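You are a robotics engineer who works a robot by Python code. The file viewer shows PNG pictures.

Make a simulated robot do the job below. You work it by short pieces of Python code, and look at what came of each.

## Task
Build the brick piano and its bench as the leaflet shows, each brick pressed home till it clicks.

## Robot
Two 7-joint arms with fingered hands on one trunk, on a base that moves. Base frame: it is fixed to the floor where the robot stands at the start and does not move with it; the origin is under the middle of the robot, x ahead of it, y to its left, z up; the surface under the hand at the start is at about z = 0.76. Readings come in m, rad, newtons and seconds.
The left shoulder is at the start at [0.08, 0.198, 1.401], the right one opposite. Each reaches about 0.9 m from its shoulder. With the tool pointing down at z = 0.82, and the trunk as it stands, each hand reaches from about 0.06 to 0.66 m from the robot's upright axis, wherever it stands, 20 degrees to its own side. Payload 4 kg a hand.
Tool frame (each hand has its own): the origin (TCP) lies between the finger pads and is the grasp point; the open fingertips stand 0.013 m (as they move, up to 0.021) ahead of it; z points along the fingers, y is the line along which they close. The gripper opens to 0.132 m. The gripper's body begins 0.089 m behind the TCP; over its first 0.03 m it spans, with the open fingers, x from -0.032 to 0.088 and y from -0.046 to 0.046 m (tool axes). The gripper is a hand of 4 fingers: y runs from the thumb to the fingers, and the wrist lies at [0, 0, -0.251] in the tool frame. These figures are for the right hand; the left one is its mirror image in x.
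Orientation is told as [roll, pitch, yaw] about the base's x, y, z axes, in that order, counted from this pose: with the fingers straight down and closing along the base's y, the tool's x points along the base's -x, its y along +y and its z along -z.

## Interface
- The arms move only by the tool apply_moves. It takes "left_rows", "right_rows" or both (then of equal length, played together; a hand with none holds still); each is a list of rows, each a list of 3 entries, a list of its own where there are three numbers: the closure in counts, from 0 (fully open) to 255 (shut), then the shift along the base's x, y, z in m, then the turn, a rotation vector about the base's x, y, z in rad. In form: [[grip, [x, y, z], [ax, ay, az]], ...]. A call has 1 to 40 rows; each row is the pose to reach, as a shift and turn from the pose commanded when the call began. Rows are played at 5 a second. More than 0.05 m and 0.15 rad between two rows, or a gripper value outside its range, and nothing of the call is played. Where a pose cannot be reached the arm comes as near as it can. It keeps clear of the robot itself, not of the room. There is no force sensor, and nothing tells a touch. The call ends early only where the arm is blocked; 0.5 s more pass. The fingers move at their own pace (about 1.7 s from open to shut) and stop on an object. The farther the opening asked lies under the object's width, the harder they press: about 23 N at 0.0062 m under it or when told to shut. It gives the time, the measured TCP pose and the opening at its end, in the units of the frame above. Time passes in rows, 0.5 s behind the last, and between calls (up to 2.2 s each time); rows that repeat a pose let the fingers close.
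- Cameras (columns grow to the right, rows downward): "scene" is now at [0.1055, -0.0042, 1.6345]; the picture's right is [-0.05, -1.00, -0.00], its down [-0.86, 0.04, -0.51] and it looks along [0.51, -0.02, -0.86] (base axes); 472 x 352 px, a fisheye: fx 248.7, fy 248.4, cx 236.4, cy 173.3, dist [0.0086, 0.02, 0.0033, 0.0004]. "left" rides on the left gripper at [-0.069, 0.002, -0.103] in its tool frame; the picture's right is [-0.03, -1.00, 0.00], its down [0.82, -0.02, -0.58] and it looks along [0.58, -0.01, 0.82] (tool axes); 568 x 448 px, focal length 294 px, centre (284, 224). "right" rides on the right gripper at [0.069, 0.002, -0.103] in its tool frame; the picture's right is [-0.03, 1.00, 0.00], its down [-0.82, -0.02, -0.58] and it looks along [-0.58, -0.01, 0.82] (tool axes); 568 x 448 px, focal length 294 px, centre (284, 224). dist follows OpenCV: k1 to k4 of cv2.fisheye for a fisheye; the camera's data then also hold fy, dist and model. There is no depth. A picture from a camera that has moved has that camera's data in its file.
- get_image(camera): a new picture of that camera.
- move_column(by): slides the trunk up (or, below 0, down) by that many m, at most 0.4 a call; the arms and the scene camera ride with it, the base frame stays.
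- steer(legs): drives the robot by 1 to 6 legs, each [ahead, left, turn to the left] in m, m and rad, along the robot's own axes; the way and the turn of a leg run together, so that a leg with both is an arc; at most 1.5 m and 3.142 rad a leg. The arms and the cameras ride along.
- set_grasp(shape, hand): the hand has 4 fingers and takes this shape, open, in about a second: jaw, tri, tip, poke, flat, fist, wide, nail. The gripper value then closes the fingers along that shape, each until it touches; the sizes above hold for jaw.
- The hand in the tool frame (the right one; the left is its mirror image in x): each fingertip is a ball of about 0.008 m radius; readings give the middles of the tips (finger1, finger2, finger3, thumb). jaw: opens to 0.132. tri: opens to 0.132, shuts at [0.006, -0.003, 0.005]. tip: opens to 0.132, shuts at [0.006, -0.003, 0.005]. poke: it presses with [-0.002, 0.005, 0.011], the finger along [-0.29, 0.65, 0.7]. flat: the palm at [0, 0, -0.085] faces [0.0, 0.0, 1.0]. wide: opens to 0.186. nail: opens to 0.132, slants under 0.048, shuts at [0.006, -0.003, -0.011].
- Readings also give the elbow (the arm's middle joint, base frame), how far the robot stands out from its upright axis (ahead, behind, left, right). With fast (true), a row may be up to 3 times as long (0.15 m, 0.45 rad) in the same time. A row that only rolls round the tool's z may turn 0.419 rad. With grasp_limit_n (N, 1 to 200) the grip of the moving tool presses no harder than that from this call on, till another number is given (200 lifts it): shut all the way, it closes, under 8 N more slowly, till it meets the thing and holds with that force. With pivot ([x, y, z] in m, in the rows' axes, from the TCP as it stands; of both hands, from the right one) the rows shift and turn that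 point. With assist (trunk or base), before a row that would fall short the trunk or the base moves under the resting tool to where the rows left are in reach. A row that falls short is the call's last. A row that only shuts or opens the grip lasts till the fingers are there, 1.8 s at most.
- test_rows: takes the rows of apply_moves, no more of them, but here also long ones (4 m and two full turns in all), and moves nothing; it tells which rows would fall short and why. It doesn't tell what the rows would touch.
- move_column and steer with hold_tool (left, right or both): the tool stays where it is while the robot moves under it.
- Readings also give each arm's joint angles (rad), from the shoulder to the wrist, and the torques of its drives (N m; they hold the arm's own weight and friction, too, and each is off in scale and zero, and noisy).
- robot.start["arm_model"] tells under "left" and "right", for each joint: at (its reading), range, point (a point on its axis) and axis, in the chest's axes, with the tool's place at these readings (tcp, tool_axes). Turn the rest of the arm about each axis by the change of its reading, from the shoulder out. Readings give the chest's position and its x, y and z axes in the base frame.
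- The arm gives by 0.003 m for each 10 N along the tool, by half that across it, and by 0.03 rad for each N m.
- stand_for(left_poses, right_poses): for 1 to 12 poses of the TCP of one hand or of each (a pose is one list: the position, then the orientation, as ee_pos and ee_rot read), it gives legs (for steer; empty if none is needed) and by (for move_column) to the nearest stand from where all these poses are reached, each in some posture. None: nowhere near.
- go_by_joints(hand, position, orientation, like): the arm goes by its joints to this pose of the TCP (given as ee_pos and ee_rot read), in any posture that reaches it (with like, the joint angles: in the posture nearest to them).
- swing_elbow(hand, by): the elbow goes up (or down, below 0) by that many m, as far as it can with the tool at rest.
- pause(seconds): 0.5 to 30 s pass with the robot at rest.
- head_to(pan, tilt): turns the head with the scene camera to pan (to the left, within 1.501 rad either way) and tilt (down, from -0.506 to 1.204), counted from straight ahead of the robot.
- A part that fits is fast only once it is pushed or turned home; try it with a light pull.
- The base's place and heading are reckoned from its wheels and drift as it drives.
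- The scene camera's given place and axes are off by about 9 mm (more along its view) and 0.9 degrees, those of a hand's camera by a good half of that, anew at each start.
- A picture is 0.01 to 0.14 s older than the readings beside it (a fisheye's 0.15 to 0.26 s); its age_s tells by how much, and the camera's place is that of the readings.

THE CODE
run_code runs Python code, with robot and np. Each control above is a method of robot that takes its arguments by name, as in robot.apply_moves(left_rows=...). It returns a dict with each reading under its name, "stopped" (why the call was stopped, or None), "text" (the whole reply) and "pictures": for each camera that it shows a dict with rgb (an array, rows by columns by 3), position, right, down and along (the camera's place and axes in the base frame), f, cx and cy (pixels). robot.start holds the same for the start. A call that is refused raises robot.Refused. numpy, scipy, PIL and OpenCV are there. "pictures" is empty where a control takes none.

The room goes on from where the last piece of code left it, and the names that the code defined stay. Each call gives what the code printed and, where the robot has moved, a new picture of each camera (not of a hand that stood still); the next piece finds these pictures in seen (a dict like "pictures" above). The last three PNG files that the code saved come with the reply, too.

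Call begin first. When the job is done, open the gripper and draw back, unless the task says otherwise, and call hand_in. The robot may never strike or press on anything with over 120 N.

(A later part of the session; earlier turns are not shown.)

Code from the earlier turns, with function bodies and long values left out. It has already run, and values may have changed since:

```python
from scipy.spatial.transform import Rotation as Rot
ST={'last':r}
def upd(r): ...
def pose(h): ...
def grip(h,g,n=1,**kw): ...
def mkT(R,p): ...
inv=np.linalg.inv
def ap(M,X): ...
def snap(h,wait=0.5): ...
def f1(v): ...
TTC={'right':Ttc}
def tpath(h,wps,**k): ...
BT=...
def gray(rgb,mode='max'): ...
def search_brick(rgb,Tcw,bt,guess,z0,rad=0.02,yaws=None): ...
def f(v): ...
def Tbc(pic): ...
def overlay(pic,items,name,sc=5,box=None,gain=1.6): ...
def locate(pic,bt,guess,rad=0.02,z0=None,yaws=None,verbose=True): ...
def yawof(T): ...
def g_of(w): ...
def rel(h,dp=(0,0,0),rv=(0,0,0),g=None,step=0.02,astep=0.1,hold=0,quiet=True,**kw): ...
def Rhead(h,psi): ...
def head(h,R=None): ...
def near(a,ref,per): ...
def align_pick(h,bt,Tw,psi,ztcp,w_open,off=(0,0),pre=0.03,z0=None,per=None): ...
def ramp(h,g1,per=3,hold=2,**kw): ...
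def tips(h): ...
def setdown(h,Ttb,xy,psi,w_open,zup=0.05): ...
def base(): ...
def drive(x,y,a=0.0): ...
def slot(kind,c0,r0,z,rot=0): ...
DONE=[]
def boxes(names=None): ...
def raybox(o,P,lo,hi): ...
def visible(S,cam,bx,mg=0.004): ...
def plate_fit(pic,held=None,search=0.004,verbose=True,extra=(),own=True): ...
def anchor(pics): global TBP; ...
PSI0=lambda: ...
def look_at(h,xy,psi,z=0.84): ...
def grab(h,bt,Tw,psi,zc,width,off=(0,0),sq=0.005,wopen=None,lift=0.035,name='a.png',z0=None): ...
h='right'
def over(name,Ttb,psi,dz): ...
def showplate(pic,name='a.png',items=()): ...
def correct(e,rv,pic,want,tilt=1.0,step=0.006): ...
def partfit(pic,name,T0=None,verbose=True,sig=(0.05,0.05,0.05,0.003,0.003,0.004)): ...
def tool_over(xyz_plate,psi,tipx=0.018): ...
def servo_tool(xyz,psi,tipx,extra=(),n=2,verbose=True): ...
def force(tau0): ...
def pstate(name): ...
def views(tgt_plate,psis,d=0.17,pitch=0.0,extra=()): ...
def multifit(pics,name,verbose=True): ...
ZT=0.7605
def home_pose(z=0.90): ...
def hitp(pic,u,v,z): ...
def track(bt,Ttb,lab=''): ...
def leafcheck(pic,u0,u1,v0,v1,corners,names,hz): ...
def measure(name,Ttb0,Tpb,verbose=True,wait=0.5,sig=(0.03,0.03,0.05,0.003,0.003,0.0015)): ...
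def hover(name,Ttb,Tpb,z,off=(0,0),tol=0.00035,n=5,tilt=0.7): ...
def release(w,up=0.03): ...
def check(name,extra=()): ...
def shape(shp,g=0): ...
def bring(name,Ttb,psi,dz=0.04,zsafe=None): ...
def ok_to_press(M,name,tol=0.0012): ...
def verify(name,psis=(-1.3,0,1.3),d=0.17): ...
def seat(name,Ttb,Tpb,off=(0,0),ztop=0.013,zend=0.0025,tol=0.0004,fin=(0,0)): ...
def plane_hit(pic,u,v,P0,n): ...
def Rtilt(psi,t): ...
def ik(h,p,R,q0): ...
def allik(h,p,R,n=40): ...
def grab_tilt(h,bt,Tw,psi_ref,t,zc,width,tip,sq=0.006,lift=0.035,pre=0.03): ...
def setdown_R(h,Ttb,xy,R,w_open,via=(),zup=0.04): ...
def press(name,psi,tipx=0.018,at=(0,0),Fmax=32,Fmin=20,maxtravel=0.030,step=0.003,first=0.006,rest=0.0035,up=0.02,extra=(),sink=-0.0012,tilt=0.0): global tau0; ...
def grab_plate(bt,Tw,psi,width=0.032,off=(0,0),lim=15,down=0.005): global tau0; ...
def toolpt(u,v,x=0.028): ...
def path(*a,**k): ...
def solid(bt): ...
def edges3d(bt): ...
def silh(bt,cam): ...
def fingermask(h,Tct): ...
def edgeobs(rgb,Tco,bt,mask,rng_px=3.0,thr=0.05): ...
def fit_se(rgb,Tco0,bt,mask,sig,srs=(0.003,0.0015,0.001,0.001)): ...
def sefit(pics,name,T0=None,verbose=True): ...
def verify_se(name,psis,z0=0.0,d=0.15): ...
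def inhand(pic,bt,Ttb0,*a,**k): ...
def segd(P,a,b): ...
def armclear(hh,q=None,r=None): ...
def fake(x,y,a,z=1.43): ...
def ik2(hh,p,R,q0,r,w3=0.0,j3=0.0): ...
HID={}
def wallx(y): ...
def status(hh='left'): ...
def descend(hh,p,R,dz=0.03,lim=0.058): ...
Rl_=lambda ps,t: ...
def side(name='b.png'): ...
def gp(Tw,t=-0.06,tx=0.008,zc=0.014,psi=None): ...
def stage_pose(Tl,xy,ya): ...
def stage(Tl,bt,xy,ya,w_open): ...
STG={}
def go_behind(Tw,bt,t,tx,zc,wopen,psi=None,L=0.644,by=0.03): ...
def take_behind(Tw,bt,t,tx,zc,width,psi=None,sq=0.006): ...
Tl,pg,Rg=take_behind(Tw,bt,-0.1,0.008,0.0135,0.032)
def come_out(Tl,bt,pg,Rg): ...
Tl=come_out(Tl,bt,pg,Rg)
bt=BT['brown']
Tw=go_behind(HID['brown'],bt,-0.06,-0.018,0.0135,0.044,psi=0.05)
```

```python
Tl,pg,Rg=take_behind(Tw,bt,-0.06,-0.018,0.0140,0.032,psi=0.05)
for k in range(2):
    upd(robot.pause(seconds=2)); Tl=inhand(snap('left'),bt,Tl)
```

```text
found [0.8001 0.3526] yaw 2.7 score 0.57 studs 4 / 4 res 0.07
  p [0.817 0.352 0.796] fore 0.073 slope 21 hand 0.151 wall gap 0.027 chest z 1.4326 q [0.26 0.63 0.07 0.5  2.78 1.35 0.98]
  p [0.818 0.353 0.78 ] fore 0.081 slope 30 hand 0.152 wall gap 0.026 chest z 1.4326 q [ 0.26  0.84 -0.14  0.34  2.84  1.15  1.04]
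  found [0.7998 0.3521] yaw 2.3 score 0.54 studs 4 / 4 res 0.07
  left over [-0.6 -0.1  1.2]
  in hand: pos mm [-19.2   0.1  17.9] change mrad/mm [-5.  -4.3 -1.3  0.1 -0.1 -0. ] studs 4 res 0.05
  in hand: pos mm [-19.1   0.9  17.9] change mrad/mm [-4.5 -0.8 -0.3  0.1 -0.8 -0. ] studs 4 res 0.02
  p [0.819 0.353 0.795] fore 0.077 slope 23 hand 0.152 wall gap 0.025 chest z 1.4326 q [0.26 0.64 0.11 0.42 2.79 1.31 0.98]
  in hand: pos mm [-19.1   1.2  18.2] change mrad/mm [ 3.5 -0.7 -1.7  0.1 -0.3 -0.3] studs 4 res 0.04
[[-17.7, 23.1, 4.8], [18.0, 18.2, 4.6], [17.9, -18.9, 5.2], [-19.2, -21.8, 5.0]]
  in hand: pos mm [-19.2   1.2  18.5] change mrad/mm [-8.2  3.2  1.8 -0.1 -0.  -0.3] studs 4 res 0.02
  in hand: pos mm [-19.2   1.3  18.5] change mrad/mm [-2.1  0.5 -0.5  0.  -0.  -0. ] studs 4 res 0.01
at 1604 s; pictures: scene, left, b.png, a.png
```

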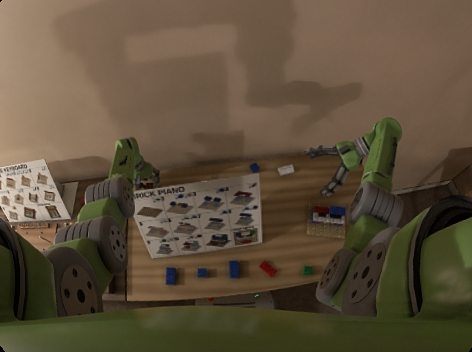

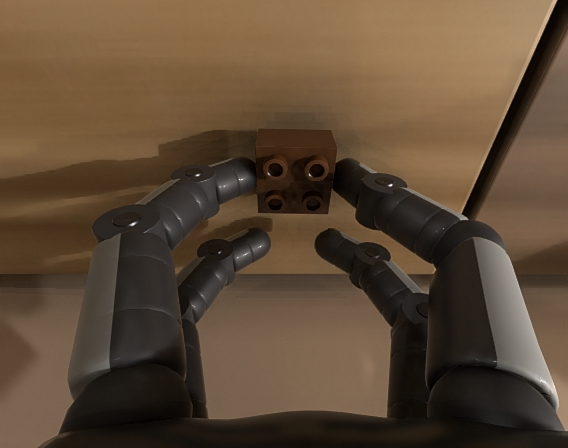

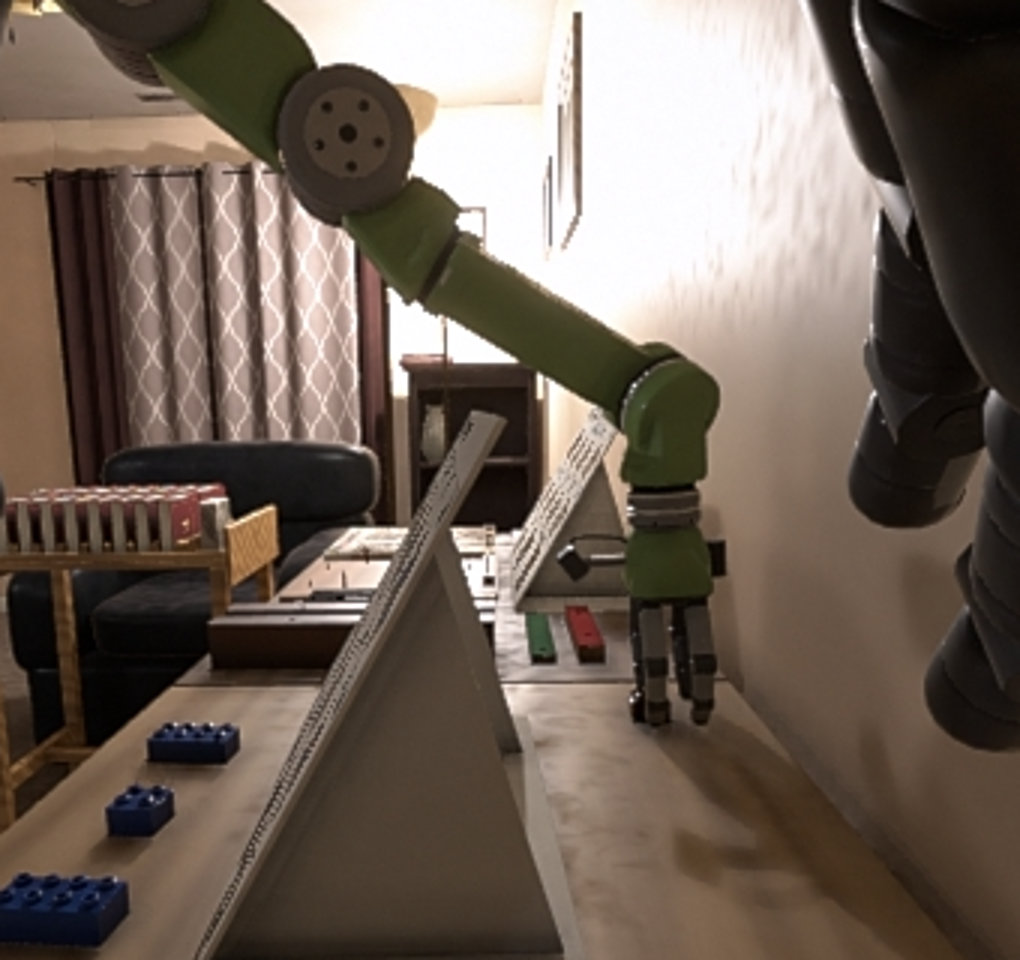

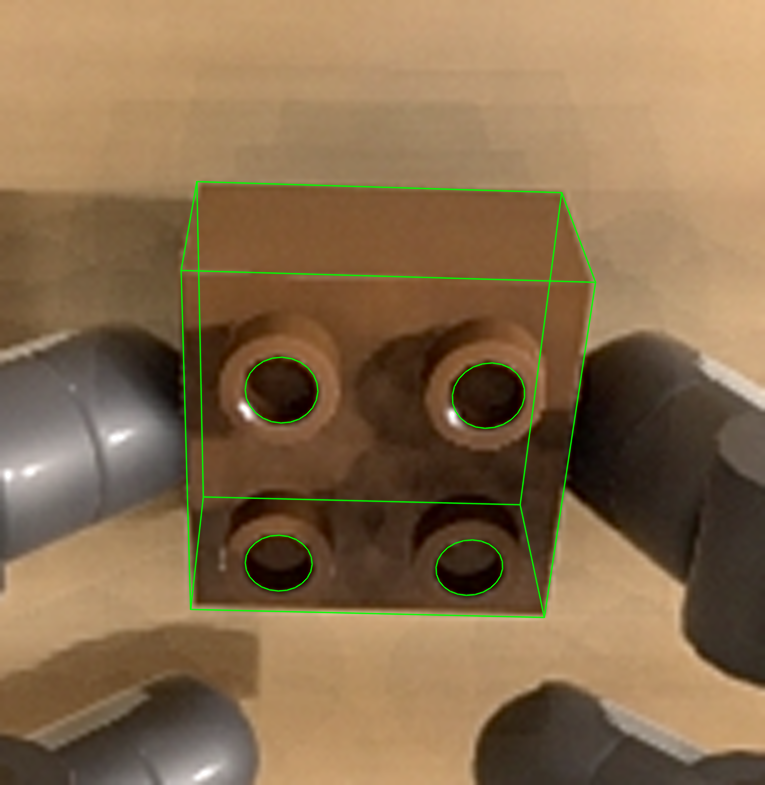

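```python
Tl=come_out(Tl,bt,pg,Rg)
B=base()
path('right',[(ap(B,[0.38,-0.40,0.97]),Rhead('right',0))],quiet=True)
ps_,Rs_=stage_pose(Tl,(0.515,-0.18),near(yawof(mkT(pose('left')[1],[0,0,0])@Tl),0,np.pi/2)*0+np.round(yawof(mkT(pose('left')[1],[0,0,0])@Tl)/(np.pi/2))*np.pi/2)
path('left',[([0.50,0.25,0.97],Rs_),([0.45,0.05,0.88],Rs_)],quiet=True,step=0.025)
Tl=inhand(snap('left'),bt,Tl)
drive(0.06,-0.14)
pic=snap('left'); Tl=inhand(pic,bt,Tl)
print(pose('left')[0],ps_,np.degrees(head('left',Rs_)),tpath('left',[(ps_+[0,0,0.04],Rs_),(ps_,Rs_)]))
```

```text
p [0.783 0.352 1.096] fore 0.239 slope -25 hand 0.150 wall gap 0.066 chest z 1.4333 q [0.27 0.05 1.21 0.75 2.14 2.54 0.33]
  in hand: pos mm [-19.1   1.2  18.5] change mrad/mm [-1.9 -2.1  0.1  0.1  0.1 -0. ] studs 3 res 0.01
base [0.0203, 0.0267, -0.003] None
  p [0.574 0.349 1.096] fore 0.328 slope -25 hand 0.102 wall gap 0.276 chest z 1.4335 q [0.27 0.05 1.22 0.74 2.14 2.54 0.32]
  in hand: pos mm [-18.9   1.1  18.7] change mrad/mm [ 2.9 -0.7  0.4  0.2  0.1 -0.2] studs 4 res 0.02
  in hand: pos mm [-19.    1.1  18.5] change mrad/mm [ 6.4  4.2  7.5 -0.1  0.1  0.2] studs 4 res 0.09
base [0.0619, -0.1405, -0.004] None
  in hand: pos mm [-19.    1.   18.6] change mrad/mm [ 0.6  3.1  1.1 -0.   0.  -0.1] studs 4 res 0.08
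[ 0.4893 -0.1155  0.8829] [ 0.53291146 -0.17913192  0.78017981] 0.2246873936089064 every row is in reach
at 1623 s; pictures: scene, right, left
```

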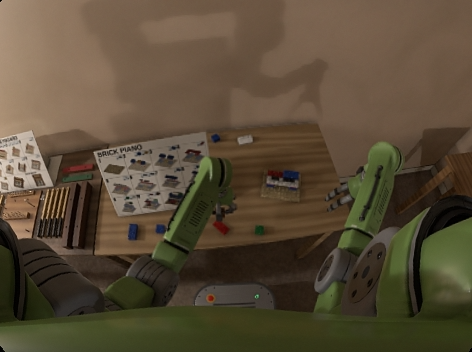

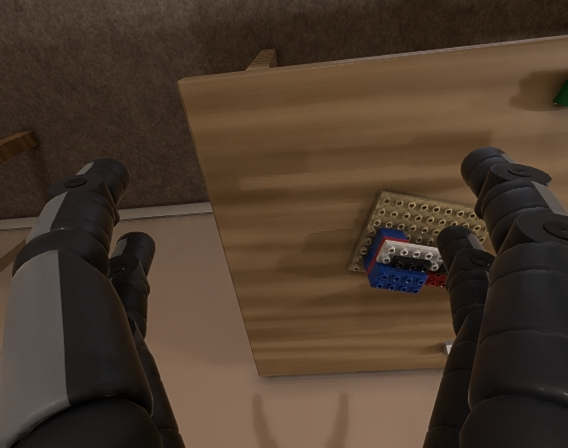

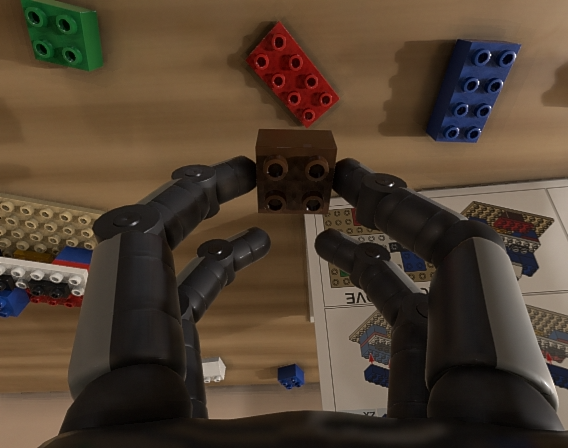

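```python
print('plate corner',hitp(pic,100,213,ZT+0.006).round(3),'leaflet corner',hitp(pic,305,205,ZT+0.003).round(3),'red',hitp(pic,295,73,ZT+0.008).round(3),'green',hitp(pic,60,35,ZT+0.02).round(3))
xy=(0.525,-0.19); ya_=np.round(yawof(pic['Tbt']@Tl)/(np.pi/2))*np.pi/2
ps_,Rs_=stage_pose(Tl,xy,ya_)
path('left',[(ps_+[0,0,0.06],Rs_),(ps_+[0,0,0.03],Rs_)],quiet=True,step=0.02)
pic=snap('left'); Tl=inhand(pic,bt,Tl); ps_,Rs_=stage_pose(Tl,xy,ya_); p0,Ra=pose('left')
rel('left',ps_-p0+[0,0,0.003],Rot.from_matrix(Rs_@Ra.T).as_rotvec(),step=0.008); upd(robot.pause(seconds=0.5))
rel('left',[0,0,ps_[2]-pose('left')[0][2]-0.0005],step=0.002)
pic=snap('left'); T2=inhand(pic,bt,Tl); print('  over table',round(((pic['Tbt']@T2)[2,3]-ZT)*1000,1))
ramp('left',g_of(0.046),per=4); rel('left',[0,0,0.06],step=0.012)
pic=snap('left'); STG['brown']=locate(pic,bt,xy,rad=0.008)
```

```text
plate corner [ 0.572 -0.285  0.766] leaflet corner [ 0.562 -0.096  0.764] red [ 0.451 -0.111  0.768] green [ 0.432 -0.253  0.78 ]
  in hand: pos mm [-18.8   1.1  18.8] change mrad/mm [-4.2 -7.6 -7.   0.3 -0.1 -0.2] studs 4 res 0.07
  in hand: pos mm [-18.7   1.1  18.9] change mrad/mm [-1.2 -2.4  0.2  0.1 -0.  -0.1] studs 4 res 0.06
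  over table -0.1
  found [ 0.5244 -0.1904] yaw 0.5 score 0.61 studs 4 / 4 res 0.06
at 1633 s; pictures: scene, left
```

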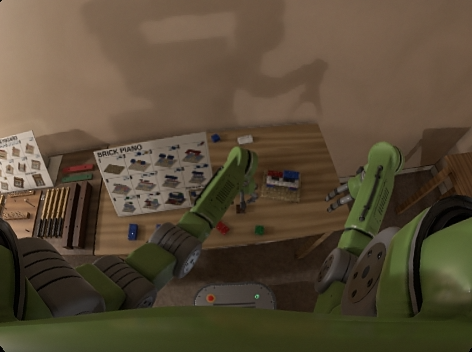

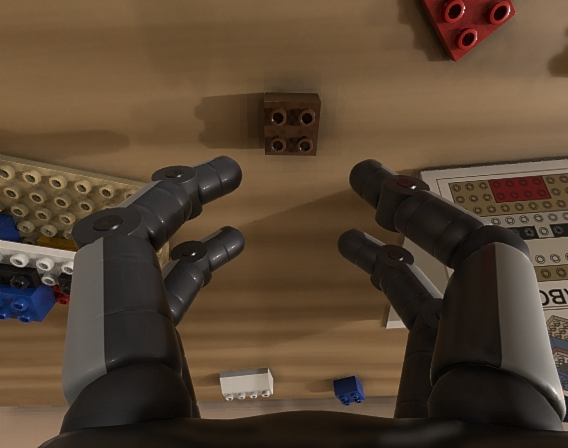

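```python
B=base()
path('left',[([0.46,-0.12,0.92],Rhead('left',0)),([0.42,0.15,0.97],Rhead('left',0.6)),(ap(B,[0.18,0.57,1.06]),Rhead('left',1.3))],quiet=True)
upd(robot.move_column(by=-0.05)); print(ST['last']['chest position'],pose('left')[0])
home_pose(); drive(0.04,0.0)
bt=BT['b24']
pic=look_at(h,STG['b24b'][:2,3],0.0,z=0.85)
Tw=locate(pic,bt,STG['b24b'][:2,3],rad=0.015)
print(ST['last']['right_joint angles'])
```

```text
left t 1636.6 pos [0.3755, 0.2209, 0.9912] rot [0.007, 0.005, -2.366] w 0.0469 stopped stopped in row 15 (left hand): the arm was blocked (arm near the robot's body); the commanded pose is now the measured one
  ! stopped in row 15 (left hand): the arm was blocked (arm near the robot's body); the commanded pose is now the measured one
Traceback (most recent call last):
  File "code148", line 2, in <module>
    path('left',[([0.46,-0.12,0.92],Rhead('left',0)),([0.42,0.15,0.97],Rhead('left',0.6)),(ap(B,[0.18,0.57,1.06]),Rhead('left',1.3))],quiet=True)
    ~~~~^^^^^^^^^^^^^^^^^^^^^^^^^^^^^^^^^^^^^^^^^^^^^^^^^^^^^^^^^^^^^^^^^^^^^^^^^^^^^^^^^^^^^^^^^^^^^^^^^^^^^^^^^^^^^^^^^^^^^^^^^^^^^^^^^^^^^^^^^
  File "code100", line 7, in path
    if r['stopped']: raise RuntimeError(r['stopped'])
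                     ^^^^^^^^^^^^^^^^^^^^^^^^^^^^^^^^
RuntimeError: stopped in row 15 (left hand): the arm was blocked (arm near the robot's body); the commanded pose is now the measured one
at 1637 s; pictures: scene, left
```

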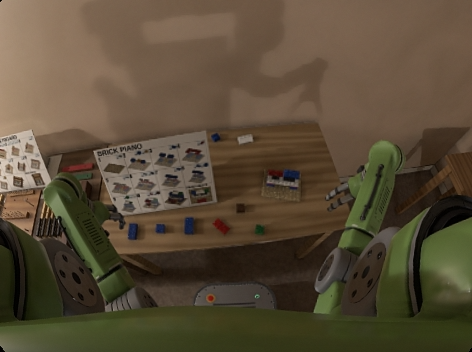

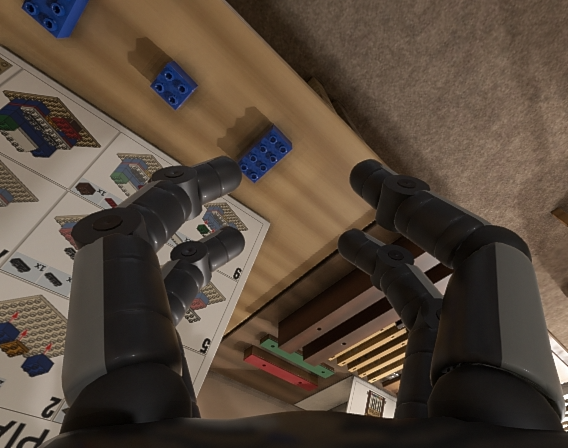

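```python
print(ST['last']['left_joint angles'],ST['last']['left_elbow'])
B=base(); sh_=ap(B,[0.08,0.198,0])
arc=lambda a,z,D=0.43:([sh_[0]+D*np.cos(a),sh_[1]+D*np.sin(a),z],Rhead('left',a))
r=path('left',[arc(0.65,1.0)],quiet=True,step=0.025); print(r['left_joint angles'],r['left_elbow'])
r=path('left',[arc(0.95,1.03),arc(1.28,1.06,0.41)],quiet=True,step=0.025); print(r['left_joint angles'],r['left_elbow'],pose('left')[0])
upd(robot.move_column(by=-0.05)); print(ST['last']['chest position'],pose('left')[0])
home_pose(); drive(0.04,0.0)
bt=BT['b24']
pic=look_at(h,STG['b24b'][:2,3],0.0,z=0.85)
Tw=locate(pic,bt,STG['b24b'][:2,3],rad=0.015)
print(ST['last']['right_joint angles'])
```

```text
[0.623, -0.742, 1.15, 1.536, 2.149, 2.52, 0.733] [0.1297, 0.0504, 1.1649]
[0.654, -0.134, 1.023, 1.026, 2.185, 2.464, 0.614] [0.245, 0.136, 1.1836]
[1.281, -0.288, 1.328, 0.96, 2.019, 2.667, 0.457] [0.1717, 0.168, 1.2176] [0.2594 0.45   1.0607]
[0.0608, -0.1378, 1.3839] [0.26   0.4498 1.0112]
base [0.0376, 0.0034, -0.007] None
  found [0.4614 0.0131] yaw 179.1 score 0.52 studs 8 / 8 res 0.04
[-0.602, -0.494, 1.325, 0.707, 0.593, -1.862, -0.382]
at 1651 s; pictures: scene, right, left
```

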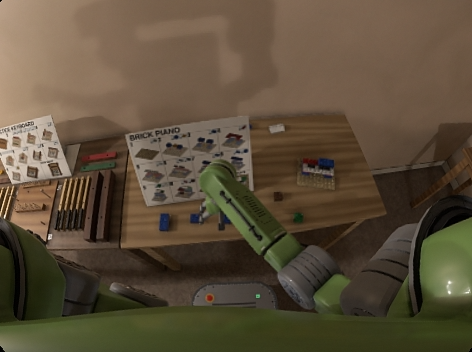

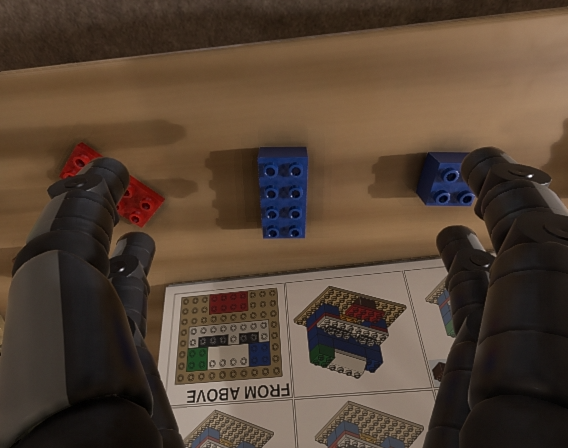

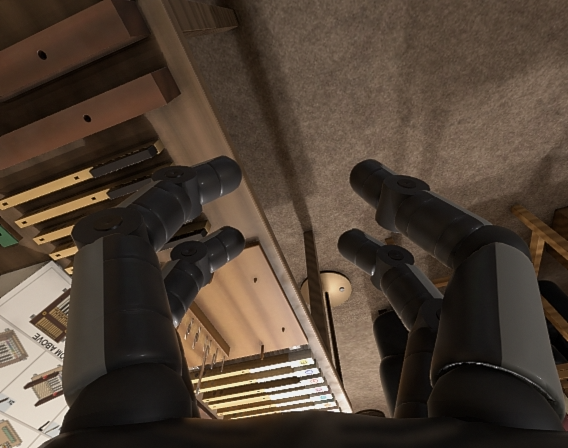

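```python
grip(h,g_of(0.044),2)
Ttb=grab(h,bt,Tw,0.0,0.0172,0.032,off=(0,0),sq=0.006,lift=0.010)
tau0=np.array(ST['last']['right_joint torques'])
for k in range(2):
    upd(robot.pause(seconds=2)); Ttb,pic=track(bt,Ttb,'wait')
```

```text
found [0.4609 0.0117] yaw 179.2 score 0.52 studs 8 / 8 res 0.24
  corr mm [ -2.1  -1.  -27. ] mrad [ 1. -2. -3.]
  found [0.4601 0.0128] yaw 179.2 score 0.47 studs 8 / 8 res 0.2
  corr mm [ 2.6  0.2 -0.8] mrad [3. 3. 8.]
  found [0.4612 0.0135] yaw 179.2 score 0.47 studs 8 / 8 res 0.28
  in hand: pos mm [-0.2  0.7 23.1] change mrad/mm [-1.9 -2.7  0.5  0.7 -0.   0.9] studs 7 res 0.14
  in hand: pos mm [-0.6  0.2 22.3] change mrad/mm [ 2.2  6.   5.1 -0.4  0.5  0.7] studs 7 res 0.11
  w 0.0288 [[17.4, 20.7, 4.9], [-17.6, 20.8, 5.6], [-17.7, -20.7, 4.7], [17.6, -20.7, 5.9]]
  in hand: pos mm [-0.7  0.2 22.3] change mrad/mm [ 2.4  2.2 -1.  -0.  -0.   0. ] studs 8 res 0.12
wait in hand [-0.5  0.2 22. ] tilt [-3. -3.] over table 10.9 F 0.1 tips y [ 21.1  20.8 -20.7 -20.7] z [4.2 5.6 4.7 5.9]
wait in hand [-0.5  0.2 22. ] tilt [-2. -3.] over table 10.9 F -0.1 tips y [ 21.1  20.8 -20.7 -20.7] z [4.2 5.6 4.7 5.9]
at 1668 s; pictures: scene, right, a.png
```

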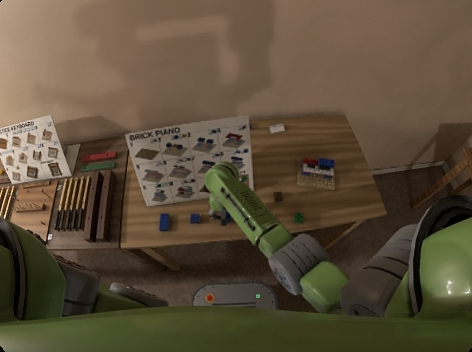

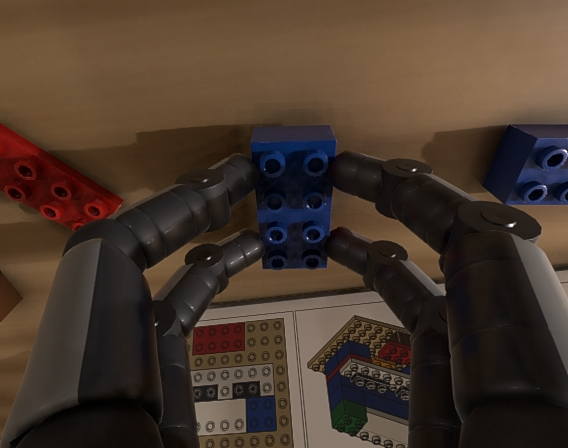

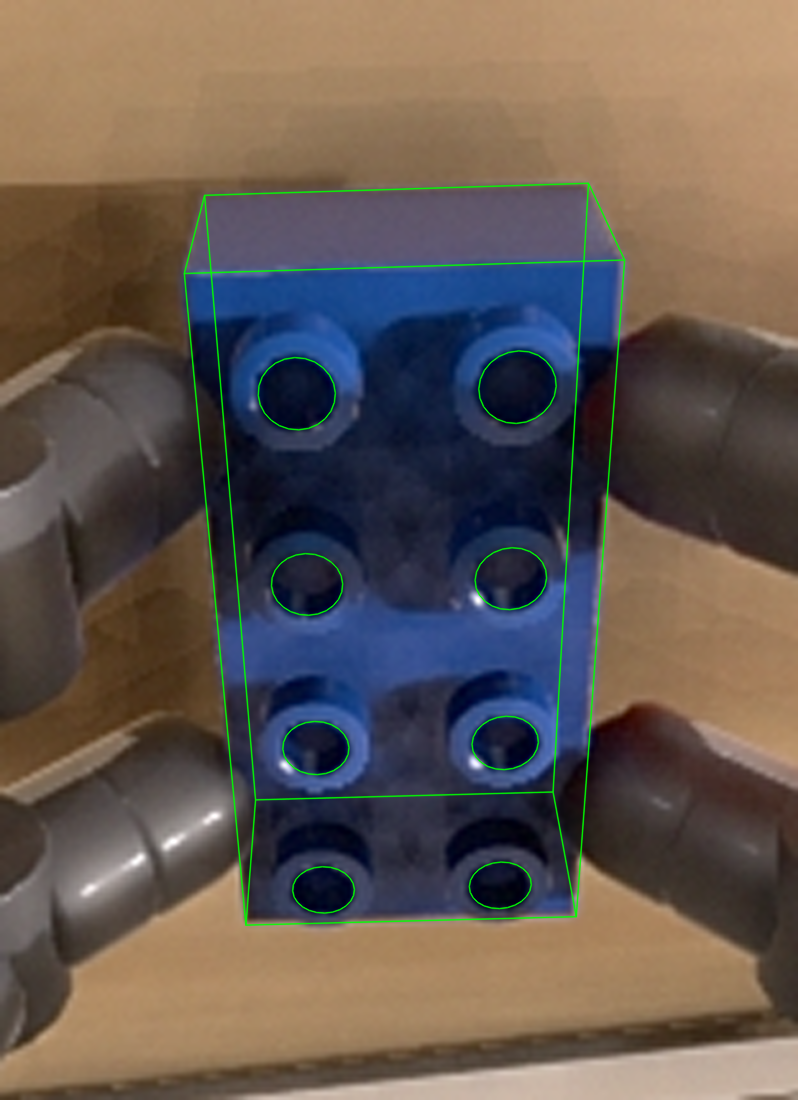

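```python
p,R=pose(h)
path(h,[([p[0],p[1],0.865],R),([0.47,-0.19,0.865],Rhead(h,0.5))],quiet=True,step=0.02,astep=0.08)
drive(0.15,-0.11)
Ttb,pic=track(bt,Ttb,'driven')
Ttb,Tpb=bring('w1L',Ttb,PSI0()+np.pi/2,dz=0.035)
e,rv,pic=measure('w1L',Ttb,Tpb)
```

```text
base [0.1545, -0.105, -0.001] None
driven in hand [-0.5  0.3 22. ] tilt [2. 4.] over table 83.9 F 2.5 tips y [ 21.1  20.8 -20.7 -20.7] z [4.2 5.6 4.7 5.9]
  in hand: pos mm [-0.5  0.3 21.8] change mrad/mm [-4.3 -4.  -0.   0.  -0.1  0.2] studs 8 res 0.06
  plate: studs 22 / 44 res 0.12 off mm [8.  0.5 0.2] mrad [ -0.  -1. -16.]
  plate centre [ 0.6229 -0.366   0.7677] yaw -102.46
  part-home mm [-7.19 -0.49 39.54] mrad [-3. -2. 15.] | in hand [-0.5  0.3 21.8] | n 22
at 1677 s; pictures: scene, right, left, b.png
```

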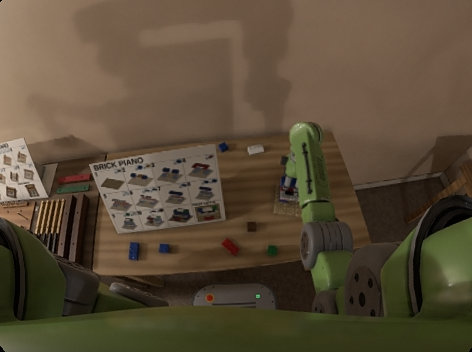

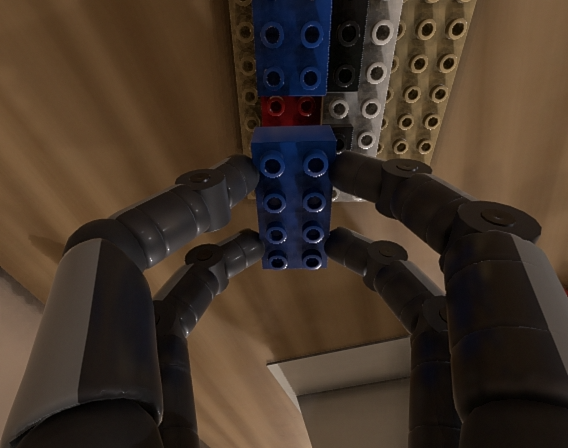

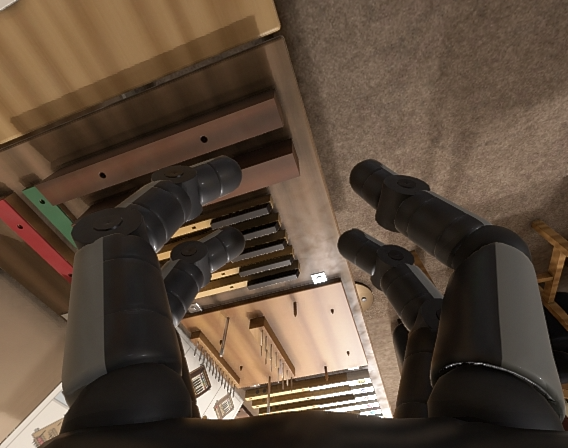

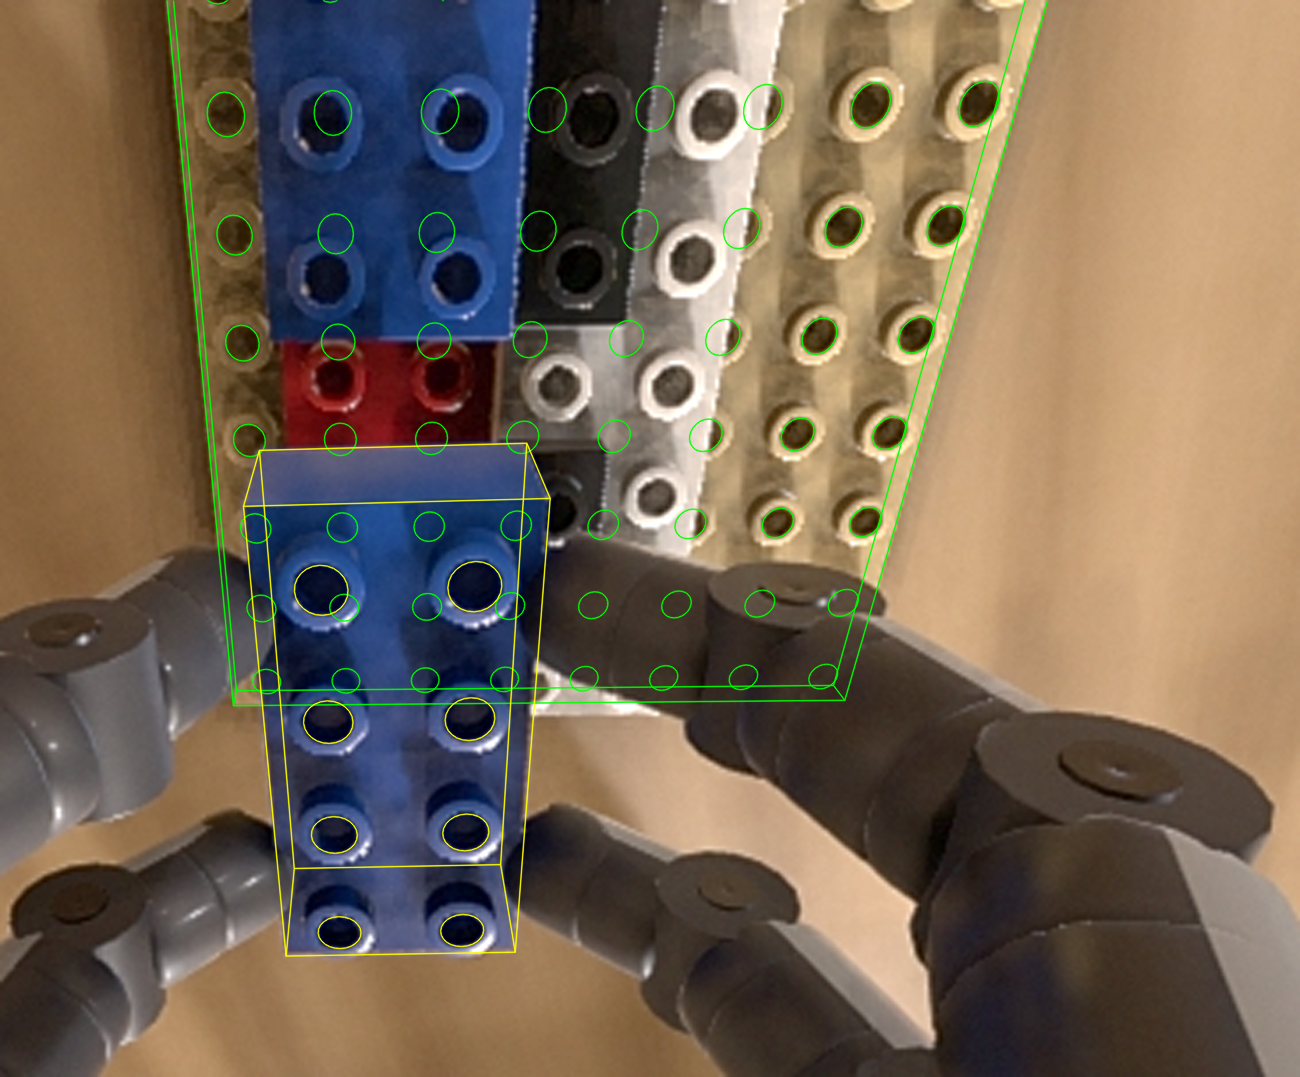

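```python
Ttb=pic['Ttb']
off=(-0.0018,0.0016)
e,rv,pic=hover('w1L',Ttb,Tpb,0.024,off=off,tol=0.0006,n=3)
correct(e,rv,pic,[off[0],off[1],0.0075],tilt=0.5,step=0.004)
e,rv,pic=hover('w1L',Ttb,Tpb,0.007,off=(-0.0002,0.0002),tol=0.0003,n=4)
overlay(pic,[(inv(TTC['right'])@pic['Ttb'],bt),(pic['Tcp']@Tpb,bt)],'a.png',6)
print(tips(h))
```

```text
part-home mm [-7.21 -0.47 39.66] mrad [-3. -3. 16.] | in hand [-0.5  0.3 21.8] | n 23
  part-home mm [-2.71  1.7  22.37] mrad [ 2. -5. -1.] | in hand [-0.5  0.3 21.8] | n 18
  part-home mm [-1.17  1.63 23.86] mrad [-2.  2. -1.] | in hand [-0.5  0.3 21.8] | n 19
  part-home mm [-1.41  0.88 24.41] mrad [-0.  3. -1.] | in hand [-0.5  0.3 21.8] | n 18
  part-home mm [-1.04  2.15  7.53] mrad [-0.  4. -2.] | in hand [-0.5  0.3 21.8] | n 17
  part-home mm [-0.4  -0.32  6.73] mrad [ 0. -6. -3.] | in hand [-0.5  0.4 21.8] | n 17
  part-home mm [-0.05  0.53  7.03] mrad [-1.  1.  6.] | in hand [-0.5  0.3 21.8] | n 16
  part-home mm [-0.5  -0.03  6.81] mrad [-3.  0. -2.] | in hand [-0.5  0.3 21.8] | n 17
  part-home mm [-0.17 -0.08  7.33] mrad [-3.  0. -3.] | in hand [-0.5  0.3 21.8] | n 16
[[17.3, 21.1, 4.2], [-17.6, 20.8, 5.6], [-17.7, -20.7, 4.7], [17.6, -20.7, 5.9]]
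at 1688 s; pictures: scene, right, a.png
```

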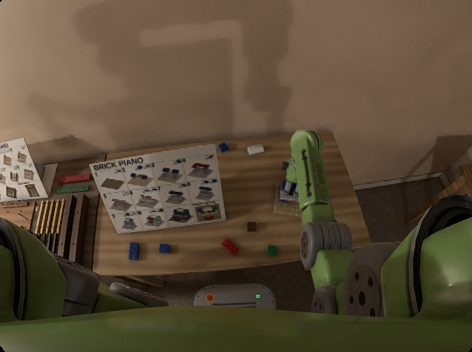

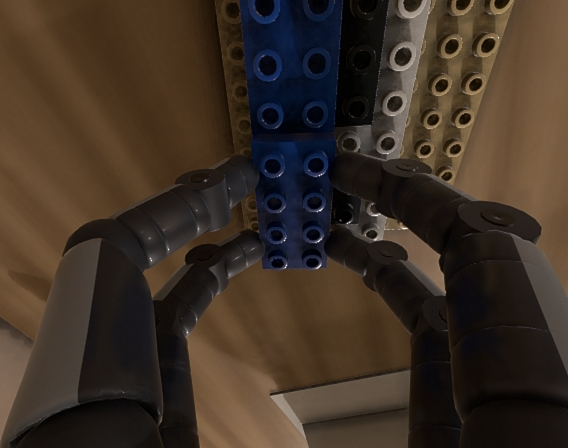

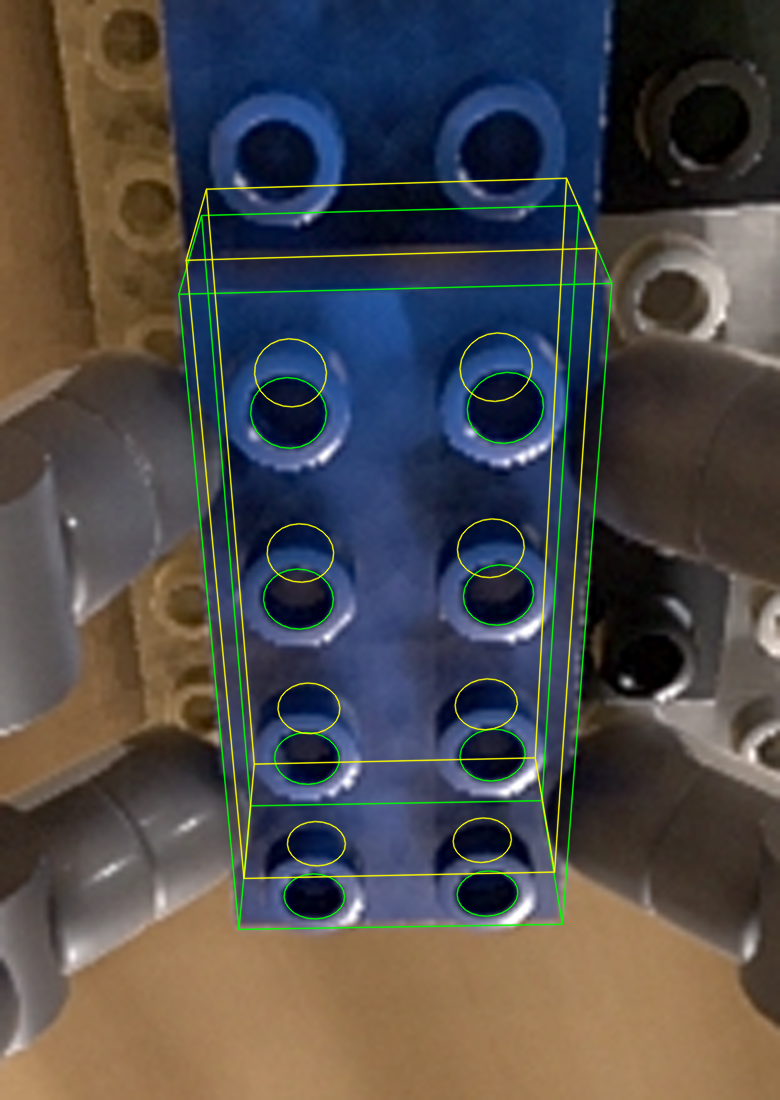

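```python
tau0=np.array(ST['last']['right_joint torques'])
for k in range(3):
    rel(h,[0,0,-0.0008]); e,rv,pic=measure('w1L',Ttb,Tpb); print(tips(h),round(force(tau0),1))
    if e[2]<0.0058: break
if np.abs(e[:2]).max()<0.0006:
    ramp(h,g_of(0.040),per=2); rel(h,[0,0,0.035],step=0.008)
    M,pic=check('w1L'); print(ok_to_press(M,'w1L'))
```

```text
part-home mm [ 0.11 -0.16  6.84] mrad [-3. -0. -3.] | in hand [-0.5  0.4 21.8] | n 17
[[17.3, 21.1, 4.2], [-17.6, 20.8, 5.6], [-17.7, -20.7, 4.7], [17.6, -20.7, 5.9]] -0.2
  part-home mm [ 0.4  -0.29  5.39] mrad [-3.  2. -2.] | in hand [-0.5  0.3 21.8] | n 14
[[17.3, 21.1, 4.2], [-17.6, 20.8, 5.6], [-17.7, -20.7, 4.7], [17.6, -20.7, 5.9]] 0.8
   w1L vs home mm [-0.23 -0.14  3.53] mrad [3. 4. 1.] studs 8
   stud offsets: lateral max 0.23, z 3.41..3.64
True
at 1696 s; pictures: scene, right
```

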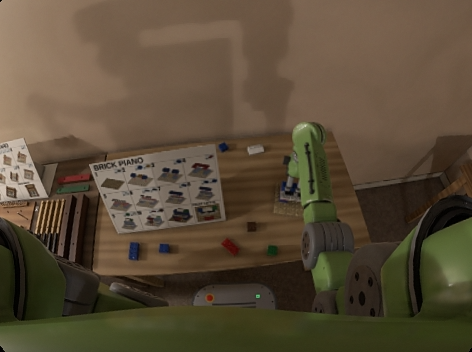

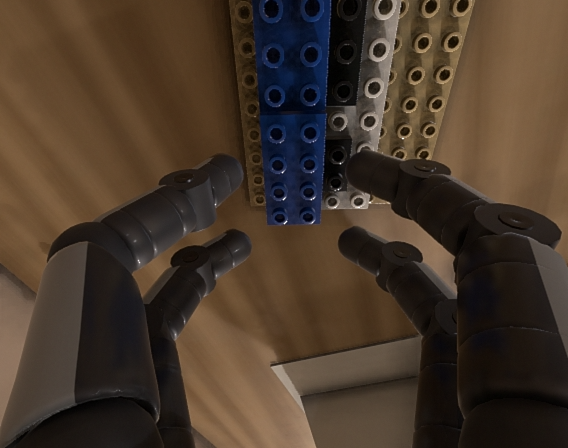

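```python
shape('jaw',255)
pic=press('w1L',PSI0()+np.pi/2,tipx=0,sink=-0.0004,Fmin=22)
shape('jaw',0)
V,M=verify('w1L',psis=(PSI0()+1.3,PSI0()+0.2,PSI0()-0.8))
```

```text
6:(0.6 -0.0 3.4) 6N | 9:(0.6 0.4 2.9) 8N | 12:(0.6 0.7 2.3) 12N | 15:(0.5 1.1 1.5) 16N | 18:(0.4 0.3 0.4) 19N | 21:(0.1 0.7 -0.5) 22N | 24:(-0.0 0.8 -0.7) 25N
w1L vs home mm [0.02 0.05 0.22] mrad [ 1.  4. -1.] stud z 0.12 0.33 res 0.07 n [8, 8, 8]
  plate centre [ 0.6213 -0.3659  0.7671] yaw -102.31
at 1720 s; pictures: scene, right, a.png
```

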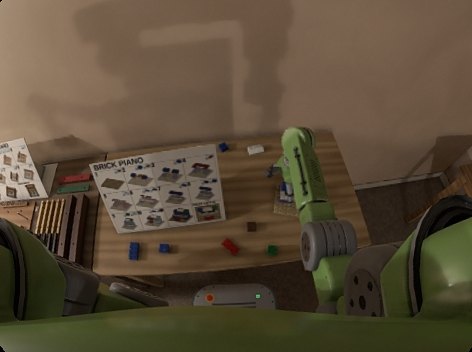

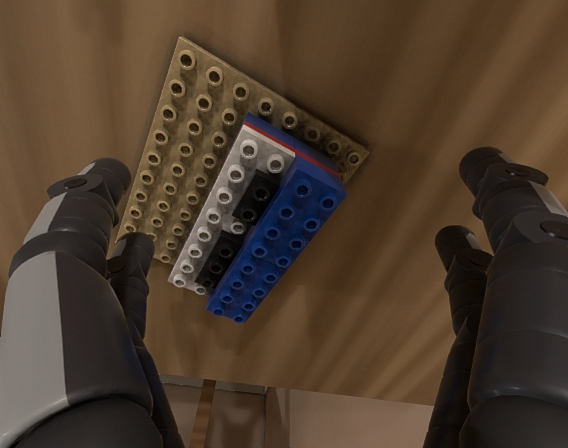

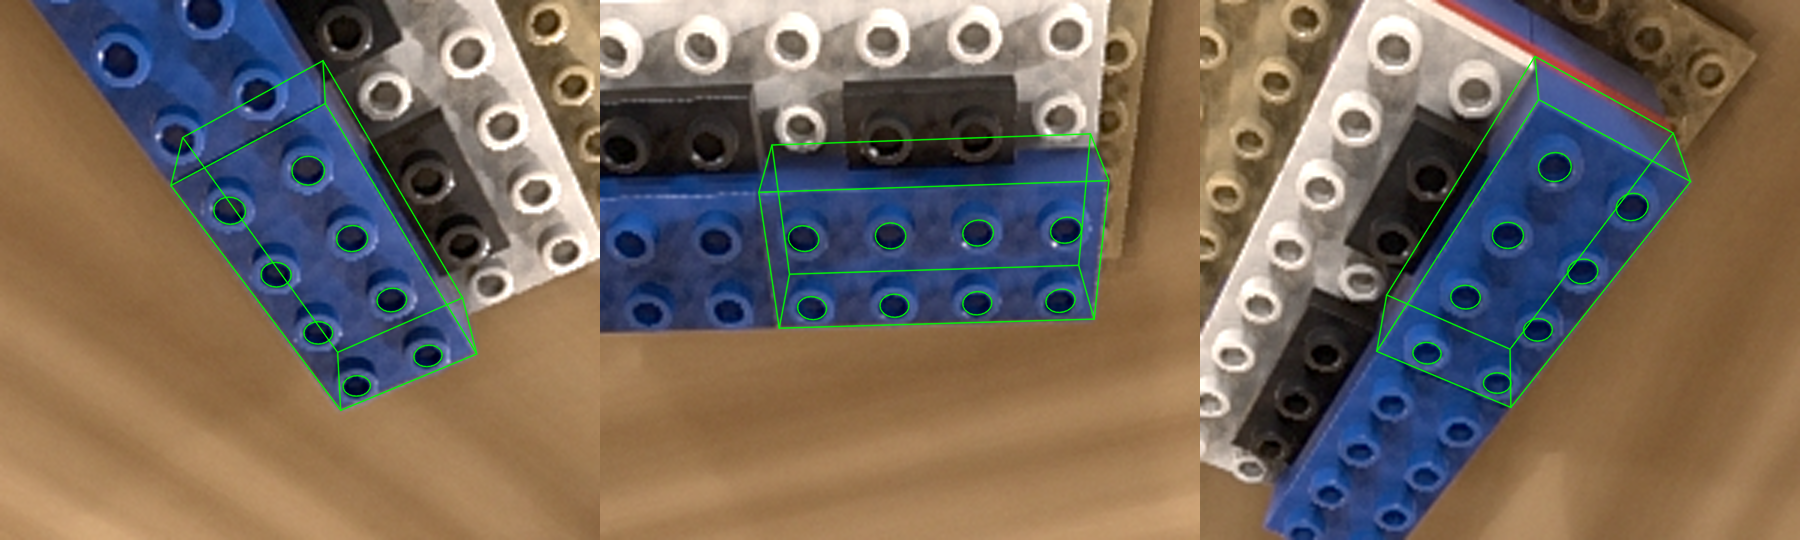

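```python
DONE.append('w1L')
home_pose(); drive(0.04,0.07)
pic=look_at(h,STG['b24c'][:2,3]+[0,-0.006],0.0,z=0.85)
Tw=locate(pic,bt,STG['b24c'][:2,3]+[0,-0.006],rad=0.015)
grip(h,g_of(0.044),2)
Ttb=grab(h,bt,Tw,0.0,0.0150,0.032,off=(0,0),sq=0.006,lift=0.03)
```

```text
base [0.0423, 0.0656, -0.001] None
  found [0.4408 0.2422] yaw -0.6 score 0.53 studs 8 / 8 res 0.05
  found [0.4415 0.2427] yaw -0.7 score 0.49 studs 8 / 8 res 0.22
  corr mm [ -1.7   2.9 -29.9] mrad [-3. -2.  0.]
  found [0.4403 0.2425] yaw -0.7 score 0.46 studs 8 / 8 res 0.3
  corr mm [ 0.9 -0.6 -1.3] mrad [-3. -2.  1.]
  found [0.4407 0.2431] yaw -0.7 score 0.46 studs 8 / 8 res 0.13
  in hand: pos mm [ 0.7  0.8 19. ] change mrad/mm [ 1.5 -3.3 -0.3  0.3  0.  -0.3] studs 7 res 0.12
  in hand: pos mm [ 0.7  0.3 18.4] change mrad/mm [-0.8 -0.   4.8  0.  -0.5  0.6] studs 6 res 0.14
  w 0.03 [[18.5, 21.2, 3.7], [-17.3, 20.7, 3.2], [-17.4, -20.3, 3.7], [18.5, -21.1, 4.0]]
  in hand: pos mm [ 0.7  0.1 18.4] change mrad/mm [-6.5  1.3 -2.4 -0.  -0.2 -0. ] studs 8 res 0.12
at 1742 s; pictures: scene, right, left, a.png
```

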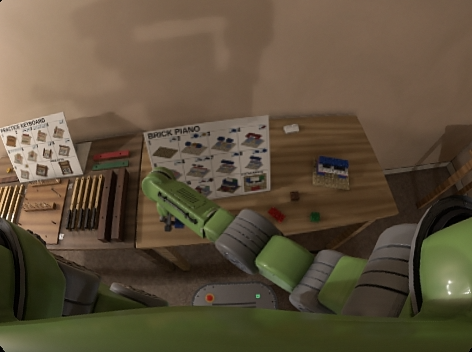

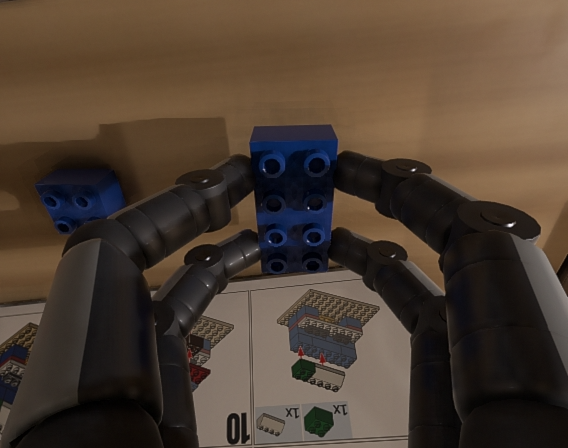

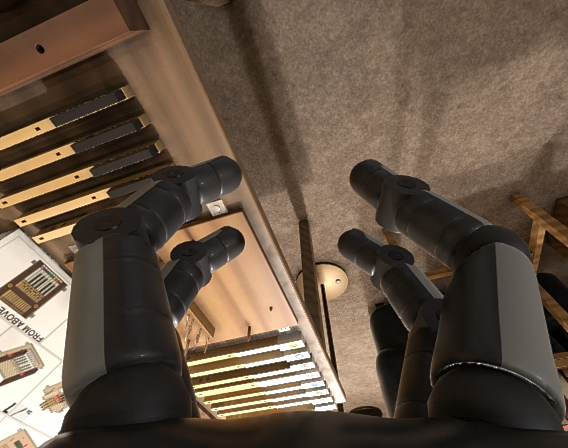

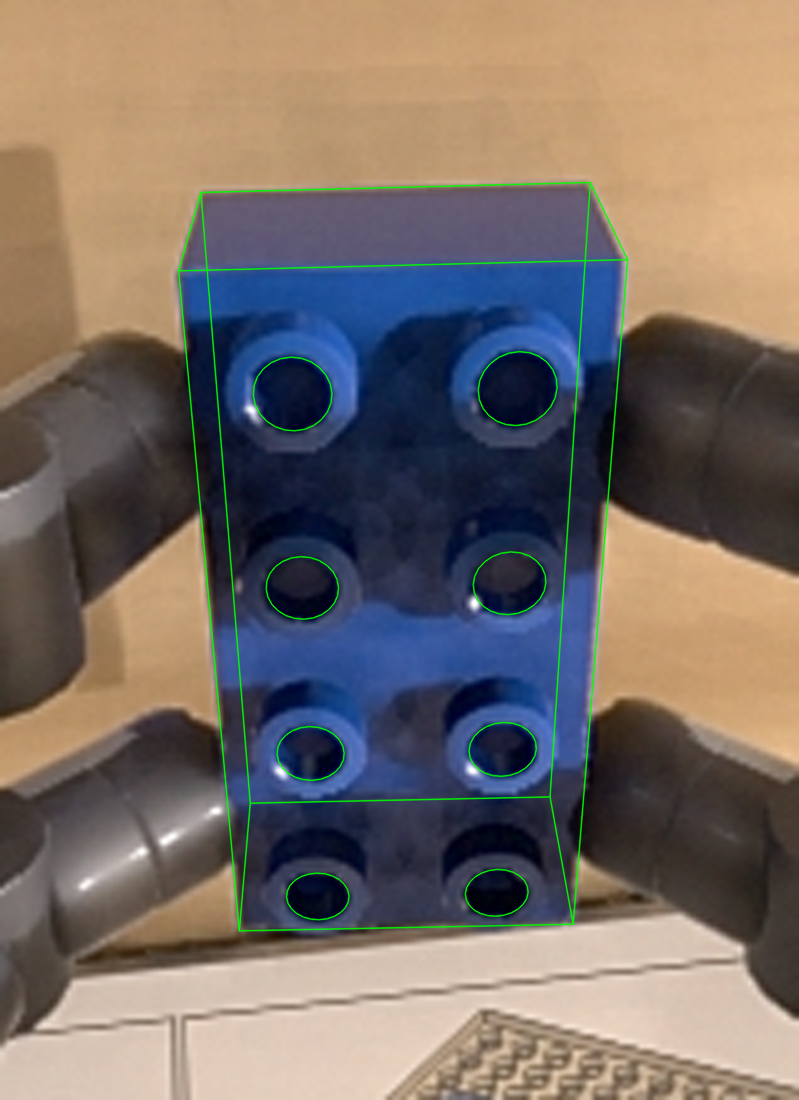

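```python
def carry(bt,Ttb,psi_mid=0.5,z=0.885,stand=(0.15,-0.11)):
    p,R=pose(h); B=base()
    path(h,[([p[0],p[1],z],R),(ap(B,[0.43,-0.20,z]),Rhead(h,psi_mid))],quiet=True,step=0.02,astep=0.08)
    drive(*stand)
    return inhand(snap(h),bt,Ttb)
Ttb=carry(bt,Ttb)
Ttb,Tpb=bring('w2M',Ttb,PSI0()+np.pi/2,dz=0.03)
e,rv,pic=measure('w2M',Ttb,Tpb)
```

```text
base [0.1462, -0.1122, -0.002] None
  in hand: pos mm [ 0.8  0.1 18.3] change mrad/mm [ 1.6 -0.3  1.5 -0.1  0.1  0.1] studs 8 res 0.15
  in hand: pos mm [ 0.6  0.2 18.3] change mrad/mm [5.5 2.1 0.8 0.2 0.1 0. ] studs 8 res 0.06
  plate: studs 24 / 42 res 0.09 off mm [-0.3 -0.3  0.1] mrad [ 1. -1. -1.]
  plate centre [ 0.6211 -0.3656  0.7673] yaw -102.34
  part-home mm [-1.54 -0.17 30.55] mrad [-3.  8.  3.] | in hand [ 0.7  0.1 18.3] | n 24
at 1753 s; pictures: scene, right, left, b.png
```

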